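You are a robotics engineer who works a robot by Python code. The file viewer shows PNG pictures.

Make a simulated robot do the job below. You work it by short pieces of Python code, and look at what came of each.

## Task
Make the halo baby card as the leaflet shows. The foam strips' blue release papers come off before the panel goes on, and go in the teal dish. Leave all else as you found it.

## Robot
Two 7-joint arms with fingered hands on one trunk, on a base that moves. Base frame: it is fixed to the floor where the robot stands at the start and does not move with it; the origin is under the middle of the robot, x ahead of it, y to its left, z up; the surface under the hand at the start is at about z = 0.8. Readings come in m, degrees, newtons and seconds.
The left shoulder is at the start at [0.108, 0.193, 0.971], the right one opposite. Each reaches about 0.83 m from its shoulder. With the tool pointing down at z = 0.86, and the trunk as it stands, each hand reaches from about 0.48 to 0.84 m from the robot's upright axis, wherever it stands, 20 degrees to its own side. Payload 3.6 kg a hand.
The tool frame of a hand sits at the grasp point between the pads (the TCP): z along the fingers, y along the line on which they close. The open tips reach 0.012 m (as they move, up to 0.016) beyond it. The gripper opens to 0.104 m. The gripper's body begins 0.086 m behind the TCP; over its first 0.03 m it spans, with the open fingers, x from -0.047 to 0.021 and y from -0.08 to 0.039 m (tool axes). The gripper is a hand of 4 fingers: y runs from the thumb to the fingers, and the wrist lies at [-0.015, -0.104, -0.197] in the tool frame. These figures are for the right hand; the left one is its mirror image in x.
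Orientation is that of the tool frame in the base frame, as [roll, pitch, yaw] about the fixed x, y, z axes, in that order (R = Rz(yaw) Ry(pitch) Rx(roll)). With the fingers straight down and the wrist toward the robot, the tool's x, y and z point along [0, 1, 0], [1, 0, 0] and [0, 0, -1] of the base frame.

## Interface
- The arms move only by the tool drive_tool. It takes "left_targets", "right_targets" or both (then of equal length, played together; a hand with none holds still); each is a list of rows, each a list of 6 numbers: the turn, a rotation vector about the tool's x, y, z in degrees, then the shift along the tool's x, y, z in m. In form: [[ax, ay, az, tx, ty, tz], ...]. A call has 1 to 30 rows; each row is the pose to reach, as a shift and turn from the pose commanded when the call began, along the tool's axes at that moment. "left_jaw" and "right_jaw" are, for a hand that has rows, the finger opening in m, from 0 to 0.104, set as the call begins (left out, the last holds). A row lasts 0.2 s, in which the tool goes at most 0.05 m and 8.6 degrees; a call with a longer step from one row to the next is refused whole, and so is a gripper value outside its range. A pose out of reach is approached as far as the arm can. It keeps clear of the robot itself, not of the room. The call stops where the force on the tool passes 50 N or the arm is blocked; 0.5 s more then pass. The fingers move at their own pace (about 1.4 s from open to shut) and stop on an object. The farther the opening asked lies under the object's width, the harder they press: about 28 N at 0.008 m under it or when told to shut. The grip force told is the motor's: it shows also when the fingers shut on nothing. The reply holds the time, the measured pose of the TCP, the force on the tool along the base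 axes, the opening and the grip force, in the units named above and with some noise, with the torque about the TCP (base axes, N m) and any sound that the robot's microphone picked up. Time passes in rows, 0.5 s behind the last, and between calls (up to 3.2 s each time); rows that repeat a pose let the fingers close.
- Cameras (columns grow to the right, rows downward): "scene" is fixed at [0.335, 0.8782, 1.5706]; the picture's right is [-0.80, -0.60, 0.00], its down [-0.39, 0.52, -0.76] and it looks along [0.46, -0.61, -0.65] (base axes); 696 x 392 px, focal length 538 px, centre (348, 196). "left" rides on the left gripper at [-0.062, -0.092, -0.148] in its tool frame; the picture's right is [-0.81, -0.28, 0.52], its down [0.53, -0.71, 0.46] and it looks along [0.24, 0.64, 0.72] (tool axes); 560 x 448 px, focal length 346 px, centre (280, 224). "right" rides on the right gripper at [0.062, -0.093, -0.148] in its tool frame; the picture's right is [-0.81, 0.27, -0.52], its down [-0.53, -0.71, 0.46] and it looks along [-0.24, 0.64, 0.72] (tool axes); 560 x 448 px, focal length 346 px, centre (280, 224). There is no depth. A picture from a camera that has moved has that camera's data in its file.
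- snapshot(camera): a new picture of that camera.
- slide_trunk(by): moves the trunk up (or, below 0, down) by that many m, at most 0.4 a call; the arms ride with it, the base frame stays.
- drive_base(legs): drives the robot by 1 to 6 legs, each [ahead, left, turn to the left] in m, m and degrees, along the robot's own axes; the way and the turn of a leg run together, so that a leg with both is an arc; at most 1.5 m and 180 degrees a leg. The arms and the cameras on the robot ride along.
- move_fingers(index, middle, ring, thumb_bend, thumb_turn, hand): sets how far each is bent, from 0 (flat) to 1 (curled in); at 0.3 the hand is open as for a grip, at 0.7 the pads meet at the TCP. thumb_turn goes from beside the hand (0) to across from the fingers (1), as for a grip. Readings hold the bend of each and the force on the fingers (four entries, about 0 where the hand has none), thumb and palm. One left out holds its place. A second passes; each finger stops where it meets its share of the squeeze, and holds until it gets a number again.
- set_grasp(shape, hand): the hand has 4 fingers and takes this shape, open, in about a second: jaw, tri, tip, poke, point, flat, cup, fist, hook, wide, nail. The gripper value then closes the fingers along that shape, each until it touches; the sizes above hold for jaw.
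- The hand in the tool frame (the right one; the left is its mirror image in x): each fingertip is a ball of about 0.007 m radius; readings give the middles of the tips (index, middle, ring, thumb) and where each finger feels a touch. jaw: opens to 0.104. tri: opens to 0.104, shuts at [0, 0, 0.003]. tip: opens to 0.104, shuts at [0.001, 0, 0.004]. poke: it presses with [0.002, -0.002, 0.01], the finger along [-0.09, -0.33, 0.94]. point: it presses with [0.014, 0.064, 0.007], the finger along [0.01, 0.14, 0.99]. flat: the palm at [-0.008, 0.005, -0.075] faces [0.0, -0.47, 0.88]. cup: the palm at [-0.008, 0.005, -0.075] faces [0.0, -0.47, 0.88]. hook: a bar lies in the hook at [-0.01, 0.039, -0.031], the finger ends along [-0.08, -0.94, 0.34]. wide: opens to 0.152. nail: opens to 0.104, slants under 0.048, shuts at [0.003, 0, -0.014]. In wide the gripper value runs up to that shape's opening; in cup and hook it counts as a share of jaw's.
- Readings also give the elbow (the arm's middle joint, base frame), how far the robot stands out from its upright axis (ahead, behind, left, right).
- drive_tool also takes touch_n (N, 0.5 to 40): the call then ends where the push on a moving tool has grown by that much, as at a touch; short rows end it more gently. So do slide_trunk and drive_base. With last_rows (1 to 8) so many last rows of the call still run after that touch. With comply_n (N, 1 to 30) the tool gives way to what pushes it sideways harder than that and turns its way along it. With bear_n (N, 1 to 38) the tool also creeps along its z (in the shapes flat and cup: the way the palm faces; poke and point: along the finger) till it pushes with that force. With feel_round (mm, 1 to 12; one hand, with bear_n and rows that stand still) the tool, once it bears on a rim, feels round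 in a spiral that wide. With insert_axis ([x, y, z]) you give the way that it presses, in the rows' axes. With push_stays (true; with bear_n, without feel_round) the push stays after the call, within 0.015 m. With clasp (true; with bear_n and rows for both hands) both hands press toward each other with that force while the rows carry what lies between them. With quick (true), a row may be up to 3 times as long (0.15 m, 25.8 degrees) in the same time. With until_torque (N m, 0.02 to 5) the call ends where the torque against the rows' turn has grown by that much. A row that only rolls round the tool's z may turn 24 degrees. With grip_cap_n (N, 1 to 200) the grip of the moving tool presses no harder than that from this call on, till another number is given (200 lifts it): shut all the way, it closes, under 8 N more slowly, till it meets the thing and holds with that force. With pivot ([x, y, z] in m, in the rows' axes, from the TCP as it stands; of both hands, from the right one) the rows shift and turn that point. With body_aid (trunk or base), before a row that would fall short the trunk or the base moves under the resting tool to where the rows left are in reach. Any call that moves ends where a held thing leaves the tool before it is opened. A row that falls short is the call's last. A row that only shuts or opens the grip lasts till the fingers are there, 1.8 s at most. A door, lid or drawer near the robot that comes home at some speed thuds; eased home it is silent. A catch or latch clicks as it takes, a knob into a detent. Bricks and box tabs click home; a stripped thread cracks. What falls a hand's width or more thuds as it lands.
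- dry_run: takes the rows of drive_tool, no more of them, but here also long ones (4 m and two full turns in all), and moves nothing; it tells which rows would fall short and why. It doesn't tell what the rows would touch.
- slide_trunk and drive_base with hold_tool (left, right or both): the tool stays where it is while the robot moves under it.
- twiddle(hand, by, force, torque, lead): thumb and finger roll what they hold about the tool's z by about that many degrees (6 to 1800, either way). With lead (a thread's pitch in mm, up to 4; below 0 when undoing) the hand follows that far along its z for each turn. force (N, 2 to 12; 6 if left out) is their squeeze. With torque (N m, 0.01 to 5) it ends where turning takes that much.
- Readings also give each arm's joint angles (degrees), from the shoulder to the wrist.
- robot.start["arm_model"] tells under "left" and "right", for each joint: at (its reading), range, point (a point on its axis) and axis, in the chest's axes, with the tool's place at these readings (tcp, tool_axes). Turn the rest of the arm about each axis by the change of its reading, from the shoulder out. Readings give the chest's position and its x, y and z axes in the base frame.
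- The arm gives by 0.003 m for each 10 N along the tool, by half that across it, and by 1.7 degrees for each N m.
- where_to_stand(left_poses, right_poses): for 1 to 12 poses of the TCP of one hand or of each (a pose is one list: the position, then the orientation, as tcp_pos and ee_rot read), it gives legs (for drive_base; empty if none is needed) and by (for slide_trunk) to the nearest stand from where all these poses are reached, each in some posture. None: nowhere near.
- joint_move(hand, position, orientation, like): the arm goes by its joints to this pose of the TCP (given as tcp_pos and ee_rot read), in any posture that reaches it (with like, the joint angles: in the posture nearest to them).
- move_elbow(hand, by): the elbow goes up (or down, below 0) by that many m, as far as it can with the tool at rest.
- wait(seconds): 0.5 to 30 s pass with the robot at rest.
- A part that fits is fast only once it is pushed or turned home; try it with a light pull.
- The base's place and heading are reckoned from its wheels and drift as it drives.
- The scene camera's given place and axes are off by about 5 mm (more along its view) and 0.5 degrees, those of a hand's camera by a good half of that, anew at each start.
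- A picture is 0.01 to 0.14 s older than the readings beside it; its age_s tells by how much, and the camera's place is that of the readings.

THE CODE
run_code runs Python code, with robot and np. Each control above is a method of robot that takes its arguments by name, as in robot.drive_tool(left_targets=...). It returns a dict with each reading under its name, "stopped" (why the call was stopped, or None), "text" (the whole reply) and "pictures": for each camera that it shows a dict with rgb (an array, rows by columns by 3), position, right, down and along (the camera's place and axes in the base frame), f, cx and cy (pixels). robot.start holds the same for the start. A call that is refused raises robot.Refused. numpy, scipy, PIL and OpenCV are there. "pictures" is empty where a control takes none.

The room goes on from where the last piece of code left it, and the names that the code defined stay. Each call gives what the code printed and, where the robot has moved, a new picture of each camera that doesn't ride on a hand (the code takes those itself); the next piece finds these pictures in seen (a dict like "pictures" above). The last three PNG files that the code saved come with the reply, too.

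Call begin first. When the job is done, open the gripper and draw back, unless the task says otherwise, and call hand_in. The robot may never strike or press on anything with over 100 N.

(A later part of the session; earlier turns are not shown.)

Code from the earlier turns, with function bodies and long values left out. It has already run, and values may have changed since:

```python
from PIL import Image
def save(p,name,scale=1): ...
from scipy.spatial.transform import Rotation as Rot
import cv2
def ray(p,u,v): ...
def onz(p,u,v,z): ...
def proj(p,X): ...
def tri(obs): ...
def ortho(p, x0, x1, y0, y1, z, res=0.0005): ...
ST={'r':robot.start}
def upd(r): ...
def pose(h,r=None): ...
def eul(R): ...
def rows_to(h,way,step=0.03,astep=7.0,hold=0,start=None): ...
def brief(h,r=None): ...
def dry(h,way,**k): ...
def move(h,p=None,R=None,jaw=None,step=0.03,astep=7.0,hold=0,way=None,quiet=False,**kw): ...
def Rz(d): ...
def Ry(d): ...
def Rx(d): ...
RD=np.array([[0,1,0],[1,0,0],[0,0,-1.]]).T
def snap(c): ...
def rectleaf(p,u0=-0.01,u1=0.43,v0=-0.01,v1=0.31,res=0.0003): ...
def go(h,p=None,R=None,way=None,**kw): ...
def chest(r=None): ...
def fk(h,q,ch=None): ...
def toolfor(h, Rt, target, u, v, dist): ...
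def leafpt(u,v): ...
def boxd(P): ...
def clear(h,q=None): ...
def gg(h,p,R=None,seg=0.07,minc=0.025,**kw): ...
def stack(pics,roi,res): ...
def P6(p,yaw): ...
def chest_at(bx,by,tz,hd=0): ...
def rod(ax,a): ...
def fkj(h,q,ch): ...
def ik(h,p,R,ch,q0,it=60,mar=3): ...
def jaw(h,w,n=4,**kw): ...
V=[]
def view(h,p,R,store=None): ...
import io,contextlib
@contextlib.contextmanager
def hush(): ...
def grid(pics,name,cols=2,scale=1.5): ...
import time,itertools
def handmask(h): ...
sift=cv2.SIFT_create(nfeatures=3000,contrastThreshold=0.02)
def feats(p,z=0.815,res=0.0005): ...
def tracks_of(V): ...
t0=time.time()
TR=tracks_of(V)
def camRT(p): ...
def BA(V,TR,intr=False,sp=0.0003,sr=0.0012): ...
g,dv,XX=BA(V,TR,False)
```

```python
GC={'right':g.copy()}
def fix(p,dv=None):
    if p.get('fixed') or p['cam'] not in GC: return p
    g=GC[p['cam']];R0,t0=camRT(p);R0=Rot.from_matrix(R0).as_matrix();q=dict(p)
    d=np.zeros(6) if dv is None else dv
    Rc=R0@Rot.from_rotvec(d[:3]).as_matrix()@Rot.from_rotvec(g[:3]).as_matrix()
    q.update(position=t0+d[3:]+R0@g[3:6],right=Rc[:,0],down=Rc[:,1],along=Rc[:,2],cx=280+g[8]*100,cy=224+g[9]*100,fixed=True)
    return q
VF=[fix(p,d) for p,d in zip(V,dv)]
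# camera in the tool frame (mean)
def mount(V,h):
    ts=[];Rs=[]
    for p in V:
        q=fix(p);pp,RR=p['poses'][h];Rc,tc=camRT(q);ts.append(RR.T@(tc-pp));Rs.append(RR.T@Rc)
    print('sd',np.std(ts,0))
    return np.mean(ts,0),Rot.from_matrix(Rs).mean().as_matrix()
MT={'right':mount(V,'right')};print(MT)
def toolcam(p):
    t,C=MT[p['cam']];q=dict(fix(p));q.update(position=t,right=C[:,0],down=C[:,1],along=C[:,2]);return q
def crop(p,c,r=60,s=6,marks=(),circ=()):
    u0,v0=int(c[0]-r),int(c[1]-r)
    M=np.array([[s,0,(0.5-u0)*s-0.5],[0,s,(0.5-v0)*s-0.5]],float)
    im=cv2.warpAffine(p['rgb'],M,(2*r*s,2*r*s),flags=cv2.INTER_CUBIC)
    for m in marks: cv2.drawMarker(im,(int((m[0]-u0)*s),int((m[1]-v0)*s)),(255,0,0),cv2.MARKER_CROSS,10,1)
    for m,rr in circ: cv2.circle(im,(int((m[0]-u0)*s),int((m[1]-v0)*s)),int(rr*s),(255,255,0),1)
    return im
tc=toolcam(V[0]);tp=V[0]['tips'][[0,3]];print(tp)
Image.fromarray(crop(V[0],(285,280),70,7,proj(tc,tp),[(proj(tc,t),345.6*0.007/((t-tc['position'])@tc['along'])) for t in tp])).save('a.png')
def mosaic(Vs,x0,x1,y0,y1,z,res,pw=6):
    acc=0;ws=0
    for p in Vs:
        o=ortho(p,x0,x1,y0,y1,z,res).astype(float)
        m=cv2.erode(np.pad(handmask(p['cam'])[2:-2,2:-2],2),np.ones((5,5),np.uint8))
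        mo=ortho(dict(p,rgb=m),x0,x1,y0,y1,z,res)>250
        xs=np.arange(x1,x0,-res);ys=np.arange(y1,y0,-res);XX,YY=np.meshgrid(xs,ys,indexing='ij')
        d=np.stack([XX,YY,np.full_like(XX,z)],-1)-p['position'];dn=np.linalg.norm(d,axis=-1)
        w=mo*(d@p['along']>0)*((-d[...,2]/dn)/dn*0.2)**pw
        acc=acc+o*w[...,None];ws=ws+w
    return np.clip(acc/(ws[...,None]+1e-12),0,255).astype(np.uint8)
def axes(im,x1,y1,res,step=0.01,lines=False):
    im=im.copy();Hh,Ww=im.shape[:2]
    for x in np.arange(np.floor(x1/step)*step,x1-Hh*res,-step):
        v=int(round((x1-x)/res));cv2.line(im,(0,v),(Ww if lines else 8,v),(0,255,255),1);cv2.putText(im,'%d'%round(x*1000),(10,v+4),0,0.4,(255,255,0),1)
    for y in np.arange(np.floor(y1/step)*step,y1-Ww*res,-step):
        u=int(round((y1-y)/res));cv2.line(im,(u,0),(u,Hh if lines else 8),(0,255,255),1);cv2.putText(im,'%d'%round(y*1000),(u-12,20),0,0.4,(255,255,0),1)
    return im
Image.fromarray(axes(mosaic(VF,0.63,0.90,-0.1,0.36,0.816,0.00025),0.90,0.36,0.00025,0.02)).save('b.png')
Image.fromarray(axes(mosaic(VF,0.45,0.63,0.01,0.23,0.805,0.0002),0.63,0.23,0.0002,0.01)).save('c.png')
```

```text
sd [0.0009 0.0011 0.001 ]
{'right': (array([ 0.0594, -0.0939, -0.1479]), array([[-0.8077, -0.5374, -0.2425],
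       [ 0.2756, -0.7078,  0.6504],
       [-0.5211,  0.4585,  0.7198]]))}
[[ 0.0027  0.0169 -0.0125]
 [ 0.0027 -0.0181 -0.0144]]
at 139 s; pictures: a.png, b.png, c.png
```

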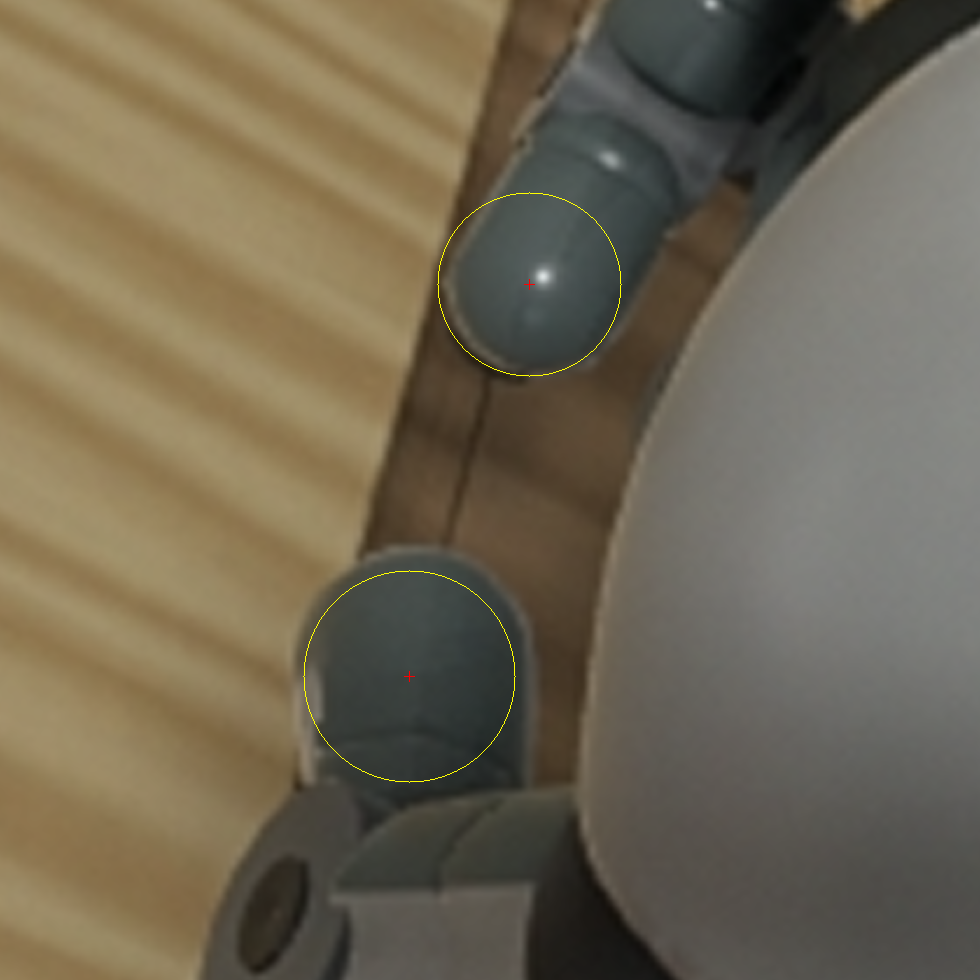

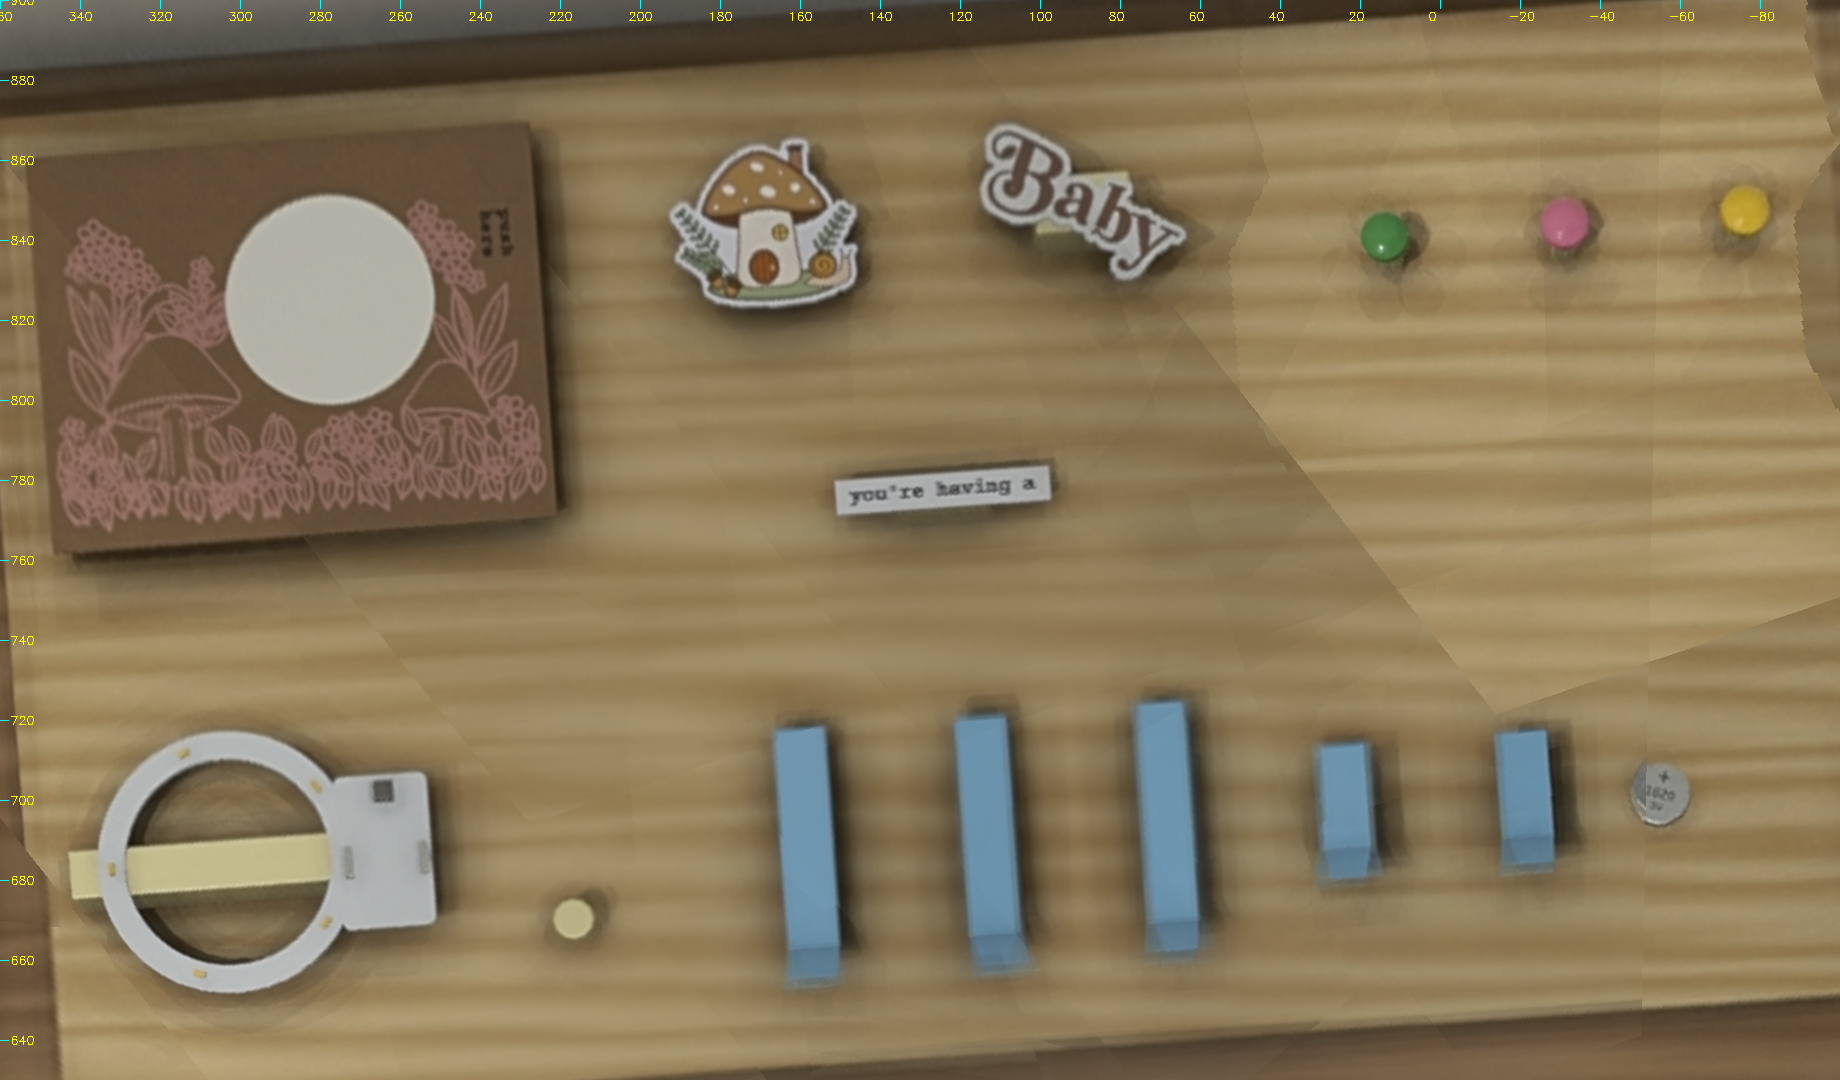

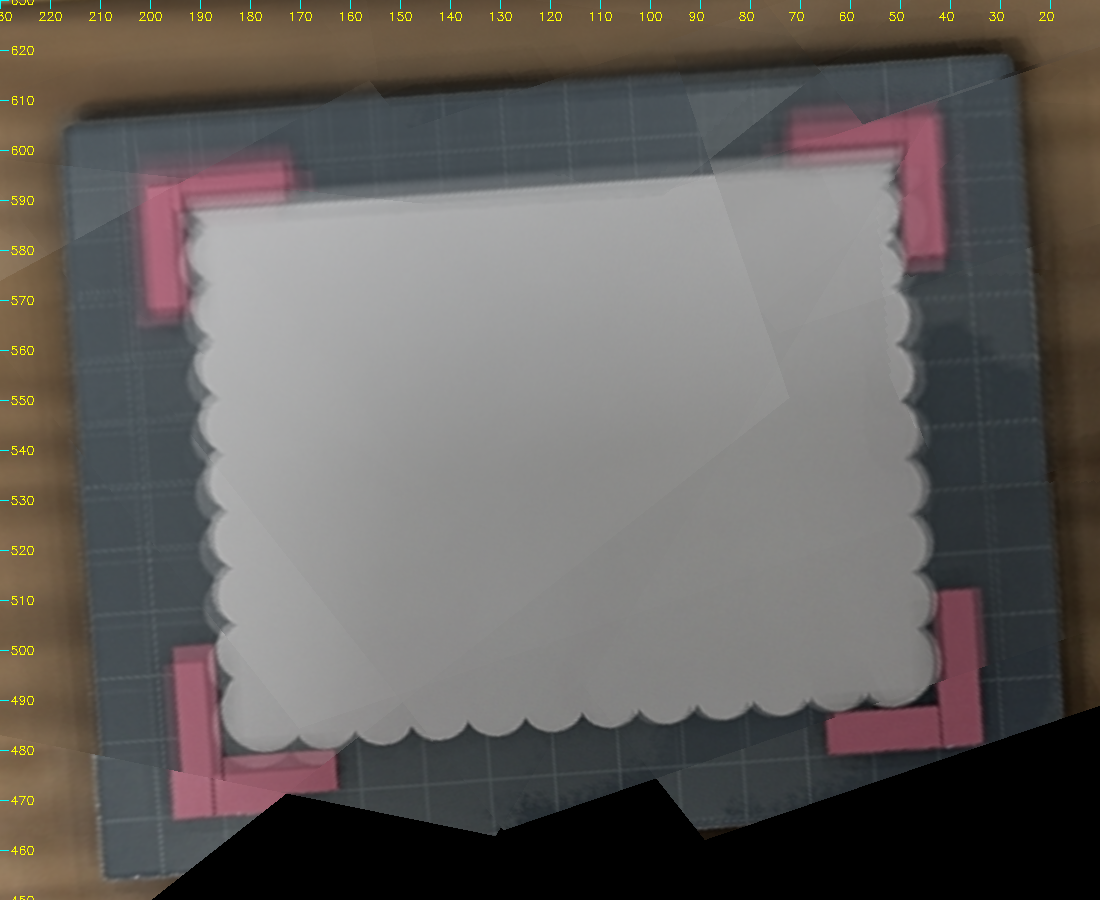

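```python
def toolpose(p):
    t,C=MT[p['cam']];Rc,tc=camRT(fix(p));Rt=Rot.from_matrix(Rc).as_matrix()@C.T;return tc-Rt@t,Rt
for p,q in zip(V,VF):
    pp,RR=p['poses']['right'];a,A=toolpose(p);b,B=toolpose(q)
    print(pp,'cam-read',(1000*(a-pp)).round(1),Rot.from_matrix(A@RR.T).as_rotvec(degrees=True).round(2),'BA-read',(1000*(b-pp)).round(1),Rot.from_matrix(B@RR.T).as_rotvec(degrees=True).round(2))
for i in range(4):
    r=upd(robot.wait(seconds=0.5));p=snap('right');print(r['right_tcp_pos'],r['right_ee_rot'],p['position'],p['along'],r['right_fingertips'][0],r['right_force'])
def sweep(Vs,x0,x1,y0,y1,zs,res=0.0004):
    out=[]
    for z in zs:
        ims=[]
        for p in Vs:
            m=cv2.erode(np.pad(handmask(p['cam'])[2:-2,2:-2],2),np.ones((5,5),np.uint8))
            mo=ortho(dict(p,rgb=m),x0,x1,y0,y1,z,res)>250
            if mo.mean()<0.99: continue
            o=ortho(p,x0,x1,y0,y1,z,res).astype(float);o-=o.mean((0,1));ims.append(o/np.sqrt((o**2).mean()))
        out.append(np.var(ims,0).mean() if len(ims)>1 else np.nan)
    out=np.array(out);k=np.nanargmin(out);return round(zs[k],4),round(out[k],3),len(ims)
zs=np.arange(0.798,0.826,0.0004)
for nm,b in dict(cardL=(0.52,0.565,0.178,0.195),cardR=(0.52,0.565,0.04,0.056),cardT=(0.585,0.6,0.1,0.16),pink=(0.591,0.603,0.165,0.205),mat=(0.51,0.56,0.195,0.21),ring=(0.65,0.72,0.25,0.335),strip=(0.69,0.725,0.15,0.17),panel=(0.79,0.85,0.24,0.31),house=(0.82,0.87,0.145,0.19),sent=(0.77,0.785,0.095,0.155),green=(0.832,0.85,0.005,0.022),coin=(0.692,0.714,-0.068,-0.046),peg=(0.662,0.68,0.208,0.225)).items():
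    try: print(nm,sweep(VF,*b,zs))
    except Exception as e: print(nm,'-')
```

```text
[ 0.6983 -0.0977  0.8682] cam-read [2.4 0.  0.8] [ 0.05 -0.14  0.  ] BA-read [2.  0.2 0.5] [ 0.04 -0.06  0.05]
[ 0.7018 -0.0104  0.8719] cam-read [ 0.9  0.9 -0.1] [ 0.13 -0.1   0.  ] BA-read [ 0.5 -0.1 -0.4] [ 0.04 -0.05 -0.09]
[0.7009 0.0806 0.8708] cam-read [-0.6  0.6 -1.8] [-0.08 -0.16  0.  ] BA-read [-0.3 -0.4 -0.9] [-0.14 -0.23 -0.1 ]
[0.6903 0.2114 0.8814] cam-read [-0.  -0.7 -0.2] [-0.06 -0.13  0.07] BA-read [ 0.3 -0.3 -0.3] [-0.   -0.14  0.01]
[0.7905 0.1594 0.8905] cam-read [-0.8  0.2 -0.1] [ 0.    0.17 -0.  ] BA-read [-0.1 -0.3  0. ] [-0.06  0.08  0.  ]
[0.81   0.0594 0.8771] cam-read [-0.5 -1.1  0.2] [ 0.12  0.15 -0.09] BA-read [-0.3 -0.9 -0.2] [ 0.13  0.16 -0.09]
[ 0.8187 -0.0822  0.879 ] cam-read [ 0.2  0.5 -0.6] [ 0.02  0.12 -0.12] BA-read [-0.   0.2 -0.8] [-0.02  0.16 -0.13]
[0.662  0.0003 0.9781] cam-read [0.  1.  0.2] [-0.04 -0.02 -0.11] BA-read [-0.2  1.   0.4] [-0.05  0.01  0.02]
[0.5595 0.0188 0.9046] cam-read [-0.4  1.2 -0.1] [0.04 0.02 0.11] BA-read [-0.2  0.4 -0.6] [-0.07  0.05 -0.01]
[0.5599 0.0608 0.8683] cam-read [-0.  -0.4 -1.5] [ 0.03 -0.   -0.09] BA-read [ 0.7  0.1 -1. ] [ 0.04 -0.04  0.01]
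[0.5821 0.099  0.9294] cam-read [-0.9  1.2  1.4] [0.01 0.1  0.18] BA-read [-0.7  1.1  1.2] [-0.03  0.06  0.13]
[0.5806 0.1401 0.8998] cam-read [ 0.6  0.4 -1.3] [ 0.02  0.13 -0.08] BA-read [ 0.8  0.  -0.7] [ 0.06  0.02 -0.05]
[0.6186 0.1705 0.8791] cam-read [ 0.8 -1.2  0.7] [0.   0.05 0.02] BA-read [ 0.9 -1.6  0.5] [-0.04  0.05 -0.01]
[0.6998 0.2403 0.8999] cam-read [ 1.3 -2.2  0.4] [-0.17 -0.12  0.01] BA-read [ 0.6 -1.6  0.2] [-0.13 -0.03  0.06]
[0.7221 0.1196 0.8886] cam-read [-1.8 -2.6  2.5] [ 0.05  0.03 -0.03] BA-read [-1.5 -1.8  1.8] [ 0.01  0.02 -0.  ]
[0.7392 0.0177 0.894 ] cam-read [-0.3  0.1 -0.9] [ 0.06  0.16 -0.09] BA-read [-0.  -0.5 -0.7] [ 0.01  0.11 -0.06]
[0.7608 0.1397 0.8993] cam-read [ 0.6 -0.6  1.1] [-0.16 -0.04 -0.02] BA-read [-0.2 -0.1  0.6] [-0.08  0.03 -0.1 ]
[0.7595 0.1002 0.8997] cam-read [1.7 0.6 0.1] [ 0.09 -0.05 -0.07] BA-read [0.7 0.1 0.5] [ 0.06  0.04 -0.06]
[0.7609 0.1005 0.9009] cam-read [-0.   0.4 -0.8] [-0.05 -0.05  0.03] BA-read [-0.4 -0.2 -0.1] [-0.02 -0.04  0.02]
[0.7428 0.0799 0.9002] cam-read [ 0.2 -0.4 -0.3] [-0.1  -0.   -0.06] BA-read [-0.2 -0.2 -0.4] [-0.05  0.02  0.  ]
[0.7396 0.0806 0.8988] cam-read [ 0.1 -0.4 -0.1] [-0.09 -0.07  0.1 ] BA-read [-0.1  0.1  0.4] [-0.07 -0.13  0.08]
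[0.7006 0.062  0.8986] cam-read [ 0.4 -1.5  1.1] [-0.09 -0.04  0.08] BA-read [ 0.6 -0.8  0.7] [-0.03 -0.02  0.18]
[0.6569 0.1497 0.9189] cam-read [ 1.8 -1.8 -0.3] [ 0.   -0.08  0.15] BA-read [ 2.  -1.  -0.4] [ 0.08 -0.1   0.16]
[0.6397 0.0974 0.9497] cam-read [-0.7  0.8 -1.1] [-0.14  0.11 -0.01] BA-read [ 0.1  1.3 -0.8] [-0.09  0.01 -0.  ]
[0.6397, 0.0975, 0.9498] [179.9, 0.2, 110.0] [0.5313 0.1249 1.0959] [ 0.6899 -0.0124 -0.7238] [0.0027, 0.0169, -0.0125] [0.1, 0.6, -0.3]
[0.6397, 0.0975, 0.9498] [179.9, 0.2, 110.0] [0.5313 0.1249 1.0959] [ 0.69   -0.0124 -0.7238] [0.0027, 0.0169, -0.0125] [0.7, -0.6, -0.1]
[0.6397, 0.0975, 0.9498] [179.9, 0.2, 110.0] [0.5313 0.1249 1.0959] [ 0.69   -0.0124 -0.7238] [0.0027, 0.0169, -0.0125] [0.4, 0.3, 0.3]
[0.6397, 0.0975, 0.9498] [179.9, 0.2, 110.0] [0.5314 0.1249 1.0959] [ 0.69   -0.0125 -0.7238] [0.0027, 0.0169, -0.0125] [0.6, 0.2, 0.9]
cardL (np.float64(0.812), np.float64(0.005), 3)
cardR -
cardT (np.float64(0.812), np.float64(0.004), 5)
pink (np.float64(0.8132), np.float64(0.021), 7)
mat (np.float64(0.8116), np.float64(0.331), 2)
ring (np.float64(0.816), np.float64(0.073), 4)
strip (np.float64(0.8196), np.float64(0.063), 14)
panel (np.float64(0.816), np.float64(0.008), 7)
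house (np.float64(0.816), np.float64(0.077), 12)
sent (np.float64(0.816), np.float64(0.091), 12)
green (np.float64(0.816), np.float64(0.254), 6)
coin (np.float64(0.8072), np.float64(0.112), 3)
peg (np.float64(0.8152), np.float64(0.221), 12)
at 141 s; pictures: scene
```

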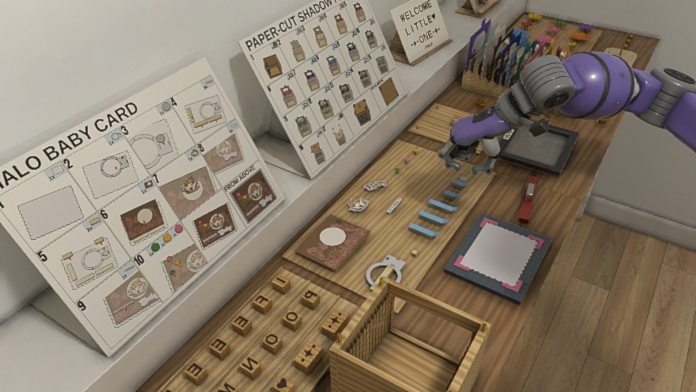

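```python
CMD={}
def rpose(h,r=None):
    r=r or ST['r']
    return np.array(r[h+'_tcp_pos'],float),Rot.from_euler('xyz',r[h+'_ee_rot'],degrees=True).as_matrix()
def pose(h,r=None):
    p,R=rpose(h,r)
    if r is None and h in CMD:
        pc,Rc=CMD[h]
        if np.linalg.norm(pc-p)<0.006 and np.linalg.norm(Rot.from_matrix(Rc.T@R).as_rotvec())<0.03: return pc.copy(),Rc.copy()
        del CMD[h]
    return p,R
def blend(h,p,R,k):
    pc,Rc=pose(h);CMD[h]=(pc+k*(p-pc),Rc@Rot.from_rotvec(k*Rot.from_matrix(Rc.T@R).as_rotvec()).as_matrix())
def move(h,p=None,R=None,jaw=None,step=0.03,astep=7.0,hold=0,way=None,quiet=False,**kw):
    way=way or [(p,R)]
    p0,R0=pose(h)
    rows=rows_to(h,way,step,astep,hold)
    absr=[(p0+R0@np.array(r[3:]),R0@Rot.from_rotvec(r[:3],degrees=True).as_matrix()) for r in rows]
    if len(rows)>30:
        for i in range(0,len(absr),24):
            r=move(h,way=absr[i:i+24],jaw=jaw if i==0 else None,step=min(0.049,step*1.5+0.002),astep=8.4,quiet=True,**kw)
            if r['stopped']: break
        if not quiet: brief(h)
        return r
    a={h+'_targets':rows}
    if jaw is not None: a[h+'_jaw']=float(jaw)
    r=upd(robot.drive_tool(**a,**kw))
    if r['stopped'] or 'bear_n' in kw or 'comply_n' in kw: CMD.pop(h,None)
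    else:
        CMD[h]=absr[-1]
        if np.linalg.norm(absr[-1][0]-p0)>0.025 and np.linalg.norm(r[h+'_force'])<2.5: blend(h,*rpose(h),0.3)
    if not quiet or r['stopped']: brief(h)
    return r
gg('right',[0.58,0.02,1.08],Rz(30)@RD)
gg('left',[0.55,0.44,1.12],RD)
xa=np.array([-0.52,0.32,0.80]);xa/=np.linalg.norm(xa);za=np.array([0.3,0.95,-0.2]);za-=xa*(xa@za);za/=np.linalg.norm(za)
Rside=np.stack([xa,np.cross(za,xa),za],1)
print(dry('right',[([0.55,0.2,1.13],Rside),([0.545,0.31,1.13],Rside)]))
```

```text
right pos [0.578, 0.0204, 1.0819] rot [-179.9, 0.0, 120.0] F [1.5, -0.1, -0.1] w 0.0184 gf 0.1 ff [0.1, 0.0, 0.0, 0.0, 0.1, 0.1] el [0.3449, -0.2216, 1.1111] stop None
clear 0.398
left pos [0.5507, 0.4406, 1.1203] rot [179.8, 0.1, 89.6] F [-0.1, -0.7, 0.0] w 0.1037 gf 0.1 ff [0.0, 0.0, 0.0, 0.1, 0.0, 0.0] el [0.211, 0.6248, 1.2932] stop None
clear 0.232
every row is in reach
right fingertips at the last pose, as now bent (base frame): [[0.555, 0.297, 1.145], [0.534, 0.263, 1.131], [0.538, 0.252, 1.117], [0.526, 0.3, 1.126]]
at 151 s; pictures: scene
```

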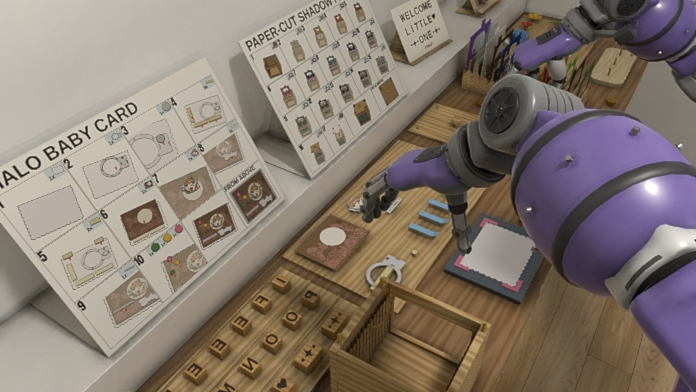

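```python
gg('right',[0.55,0.2,1.13],Rside,seg=0.15)
pl=snap('left');tgt=pl['position']+0.135*ray(pl,450,190)[1];print(tgt)
xa=-ray(pl,450,190)[1];za=np.array([0.3,0.95,-0.2]);za-=xa*(xa@za);za/=np.linalg.norm(za)
Rside=np.stack([xa,np.cross(za,xa),za],1)
gg('right',tgt-Rside@[0.003,0,-0.014],Rside,seg=0.15)
pl=snap('left');save(pl,'left.png',2)
```

```text
right pos [0.5517, 0.1994, 1.1313] rot [107.9, -52.8, 148.5] F [-0.5, 0.0, -0.7] w 0.0184 gf 0.1 ff [0.0, 0.0, 0.1, 0.1, 0.1, 0.0] el [0.3232, -0.2133, 0.9583] stop None
clear 0.273
[0.5276 0.3534 1.158 ]
right pos [0.5306, 0.3673, 1.1545] rot [97.9, -56.5, 160.2] F [0.0, 0.1, 0.8] w 0.0184 gf 0.1 ff [0.0, 0.0, 0.0, 0.1, 0.0, 0.1] el [0.4182, -0.0328, 0.9146] stop None
clear 0.160
at 158 s; pictures: scene, left.png
```

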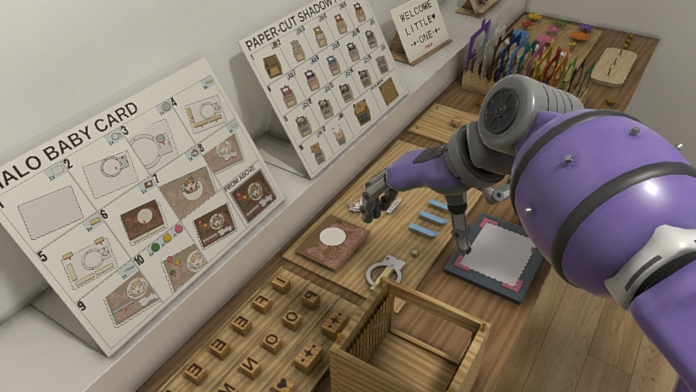

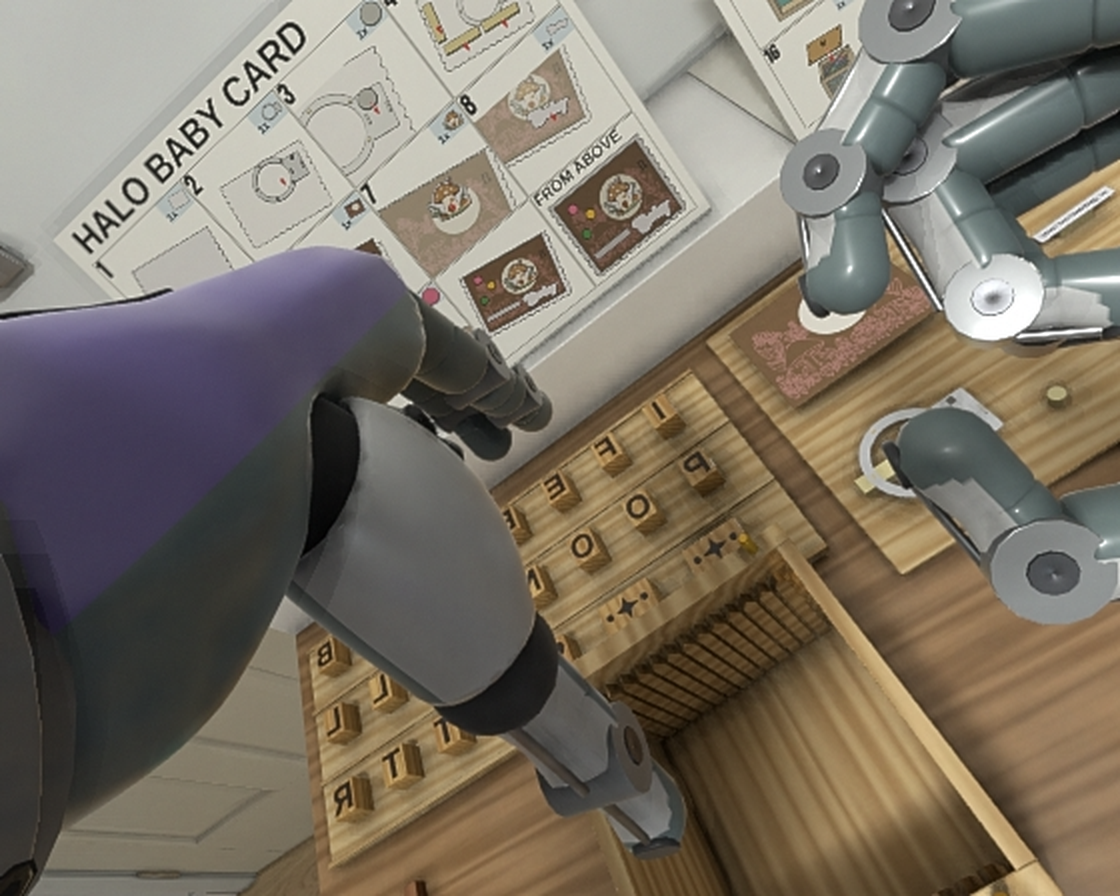

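```python
def jaw(h,w,n=4,**kw):
    return upd(robot.drive_tool(**{h+'_targets':[[0,0,0,0,0,0]]*n,h+'_jaw':float(w)},**kw))
def planeimg(p,o,eu,ev,u0,u1,v0,v1,res):
    us=np.arange(u0,u1,res);vs=np.arange(v0,v1,res);VV,UU=np.meshgrid(vs,us,indexing='ij')
    uv=proj(p,np.array(o)+UU[...,None]*np.array(eu)+VV[...,None]*np.array(ev)).astype(np.float32)
    return cv2.remap(p['rgb'],uv[...,0]-0.5,uv[...,1]-0.5,cv2.INTER_CUBIC)
def side(label):
    pl=snap('left');pp,RR=pose('right');res=0.0001
    im=planeimg(pl,pp+RR[:,0]*0.003,RR[:,1],RR[:,2],-0.045,0.045,-0.03,0.015,res)
    im=np.clip(255*(im/255.)**0.7,0,255).astype(np.uint8)
    for t in np.array(ST['r']['right_fingertips'])[[0,3]]: cv2.circle(im,(int((t[1]+0.045)/res),int((t[2]+0.03)/res)),70,(255,255,0),1)
    for z in range(-30,15,5): cv2.line(im,(0,(z+30)*10),(15,(z+30)*10),(255,0,0),1);cv2.putText(im,str(z),(18,(z+30)*10+4),0,0.45,(255,0,0),1)
    cv2.putText(im,label+' %.4f'%ST['r']['right_grip_width'],(350,20),0,0.6,(255,0,0),2)
    return im
ims=[]
for w in [0.047,0.038,0.022,0.012,0.006,0.0]:
    jaw('right',w);ims.append(side('nail %.3f'%w))
grid(ims,'a.png',2,1)
ims=[]
upd(robot.set_grasp(shape='tip',hand='right'))
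for w in [0.06,0.038,0.012,0.0]:
    jaw('right',w);ims.append(side('tip %.3f'%w));print(ST['r']['right_fingertips'])
grid(ims,'b.png',2,1)
```

```text
[[-0.0005, 0.0368, 0.0036], [-0.0087, -0.0048, -0.0471], [-0.025, -0.0068, -0.0552], [-0.0004, -0.0386, 0.0033]]
[[0.001, 0.0256, 0.0043], [-0.0087, -0.0048, -0.0471], [-0.025, -0.0068, -0.0552], [0.0, -0.0271, 0.0035]]
[[0.0006, 0.0134, 0.0043], [-0.0092, -0.0032, -0.047], [-0.025, -0.0068, -0.0552], [0.0004, -0.0134, 0.0022]]
[[0.0049, -0.0119, -0.0042], [-0.0087, 0.0003, -0.0525], [-0.0253, -0.0058, -0.0635], [-0.0058, 0.0088, -0.0029]]
at 174 s; pictures: scene, a.png, b.png
```

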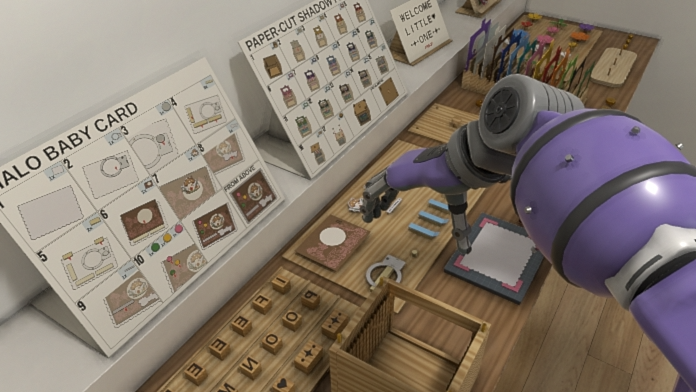

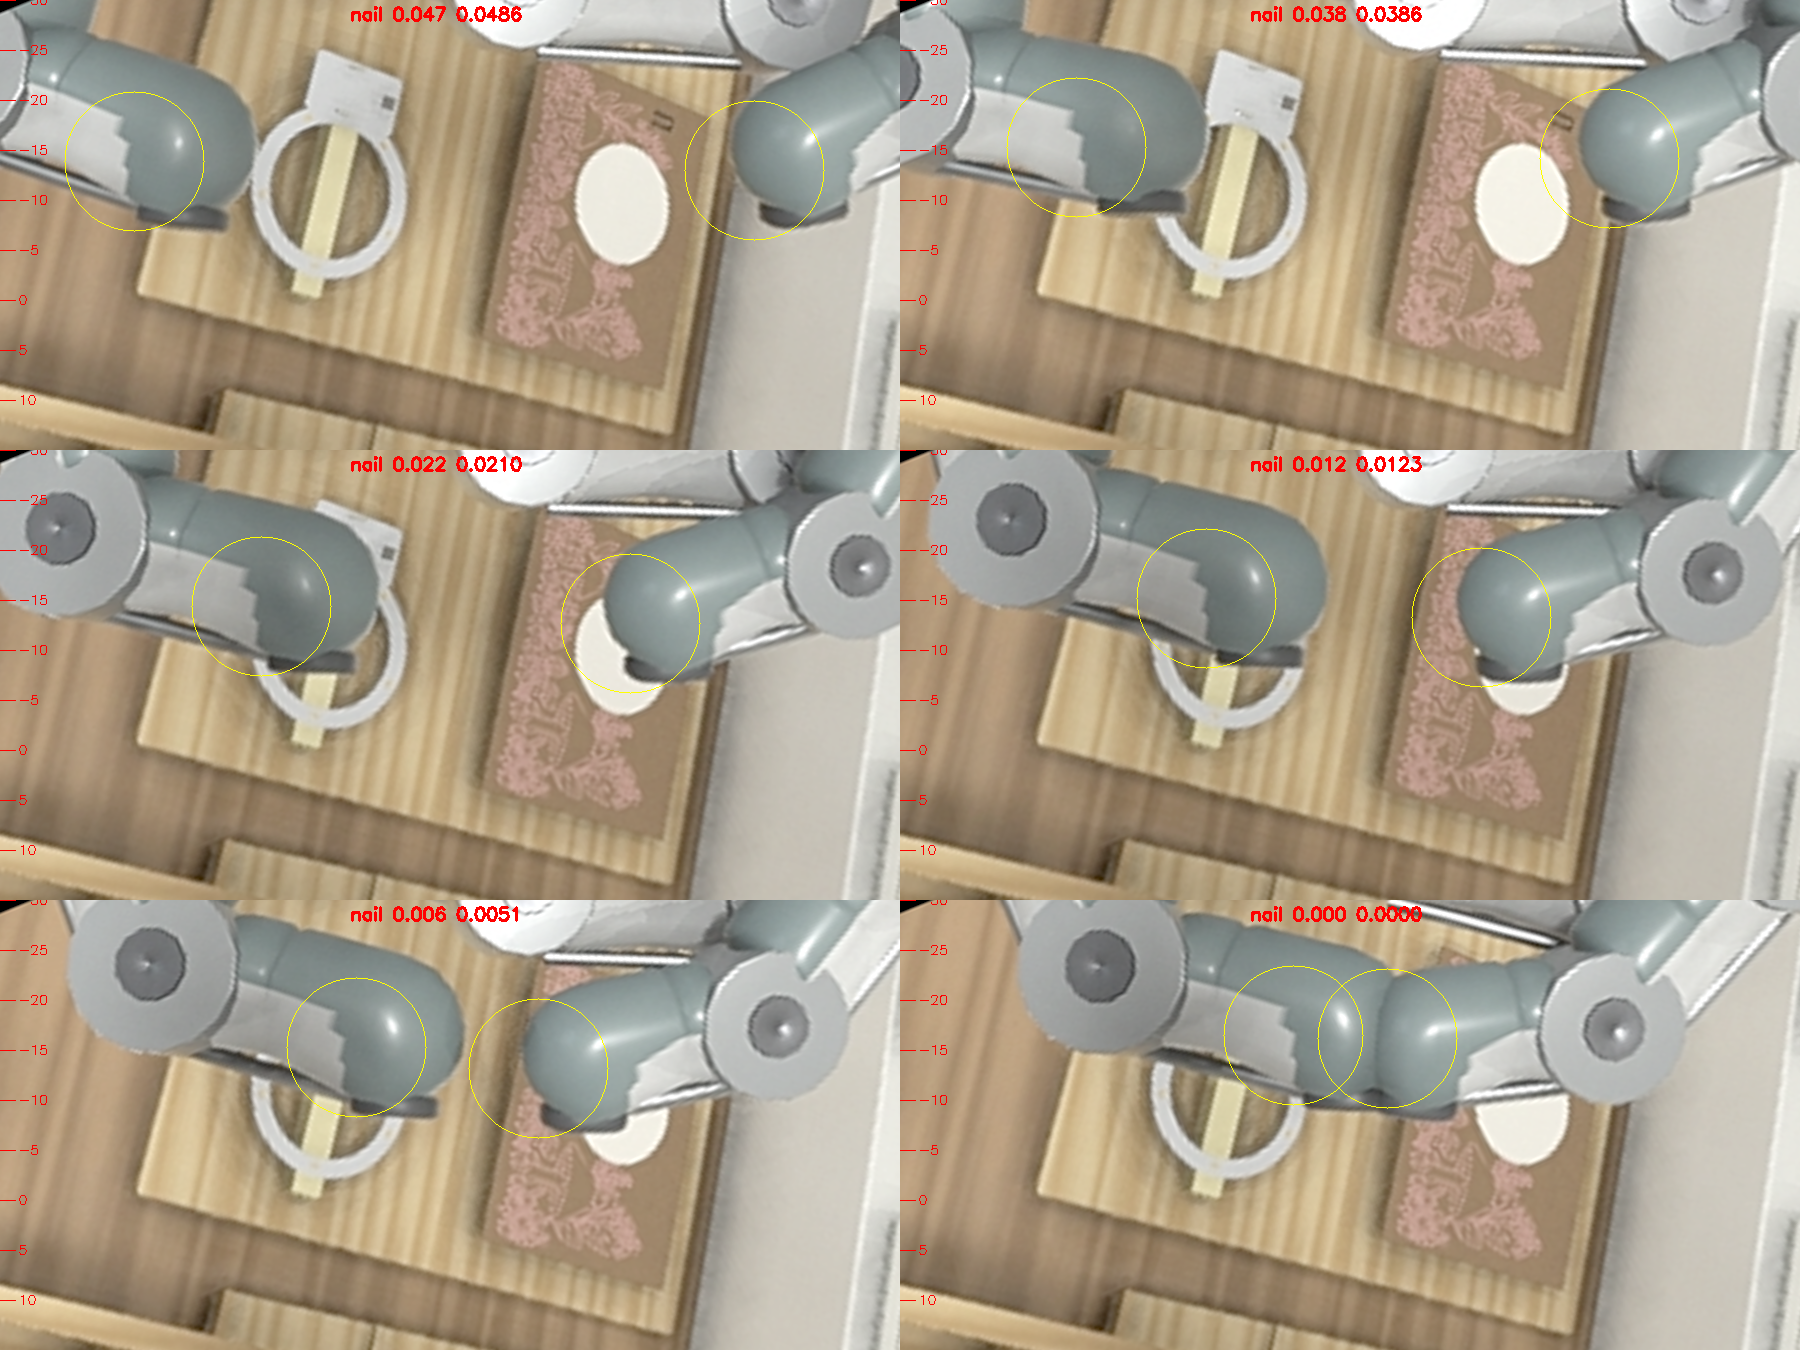

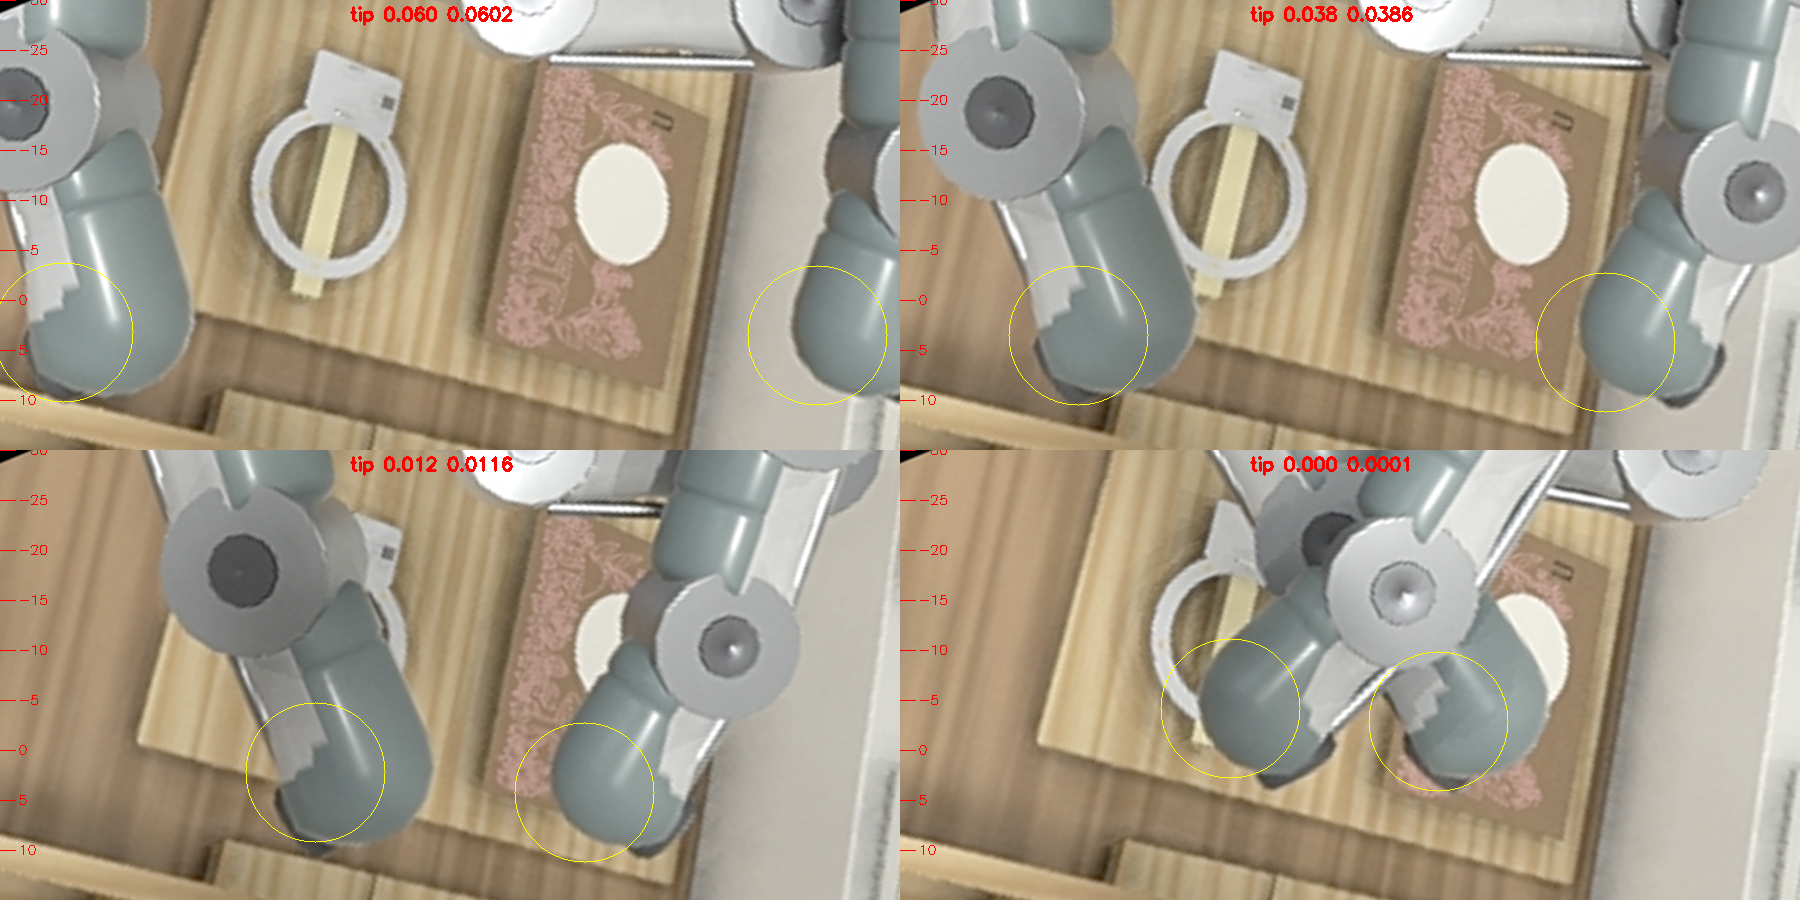

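```python
jaw('right',0.04)
upd(robot.set_grasp(shape='nail',hand='right'));jaw('right',0.02)
gg('right',[0.55,0.16,1.14],Rside,seg=0.08)
gg('right',[0.58,0.02,1.06],Rz(20)@RD,seg=0.1)
gg('left',[0.30,0.86,1.08],Rz(55)@RD,seg=0.12)
V2=[]
with hush():
  for p_,R_0 in [([0.55,0.03,0.93],Rz(10)@Ry(10)@RD),([0.53,0.02,0.90],Rz(10)@Ry(15)@RD),([0.55,0.08,0.90],Rz(30)@Ry(10)@RD),([0.60,0.10,0.90],Rz(70)@Ry(10)@RD)]:
    view('right',p_,R_0,V2)
V2=[fix(p) for p in V2]
cardm=mosaic([VF[i] for i in [8,9,10,11,12]]+V2,0.46,0.62,0.02,0.22,0.812,0.00015)
Image.fromarray(axes(cardm,0.62,0.22,0.00015,0.01)).save('c.png');grid(V2,'a.png',2,1)
```

```text
right pos [0.5495, 0.1605, 1.1406] rot [99.0, -56.3, 159.4] F [-0.4, -0.1, -0.2] w 0.0205 gf 0.2 ff [0.0, 0.0, 0.0, 0.0, 0.0, 0.1] el [0.28, -0.2374, 0.9638] stop None
clear 0.309
right pos [0.5799, 0.0192, 1.0607] rot [180.0, 0.3, 110.2] F [0.2, -0.2, 0.5] w 0.0205 gf 0.1 ff [0.1, 0.1, 0.0, 0.0, 0.0, 0.0] el [0.3269, -0.227, 1.1232] stop None
clear 0.379
left pos [0.2995, 0.8598, 1.0794] rot [179.8, -0.1, 145.0] F [-0.3, -0.1, -1.4] w 0.1037 gf 0.1 ff [0.0, 0.0, 0.0, 0.0, 0.1, 0.1] el [-0.0052, 0.6697, 1.1462] stop None
clear 0.294
at 203 s; pictures: scene, c.png, a.png
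```

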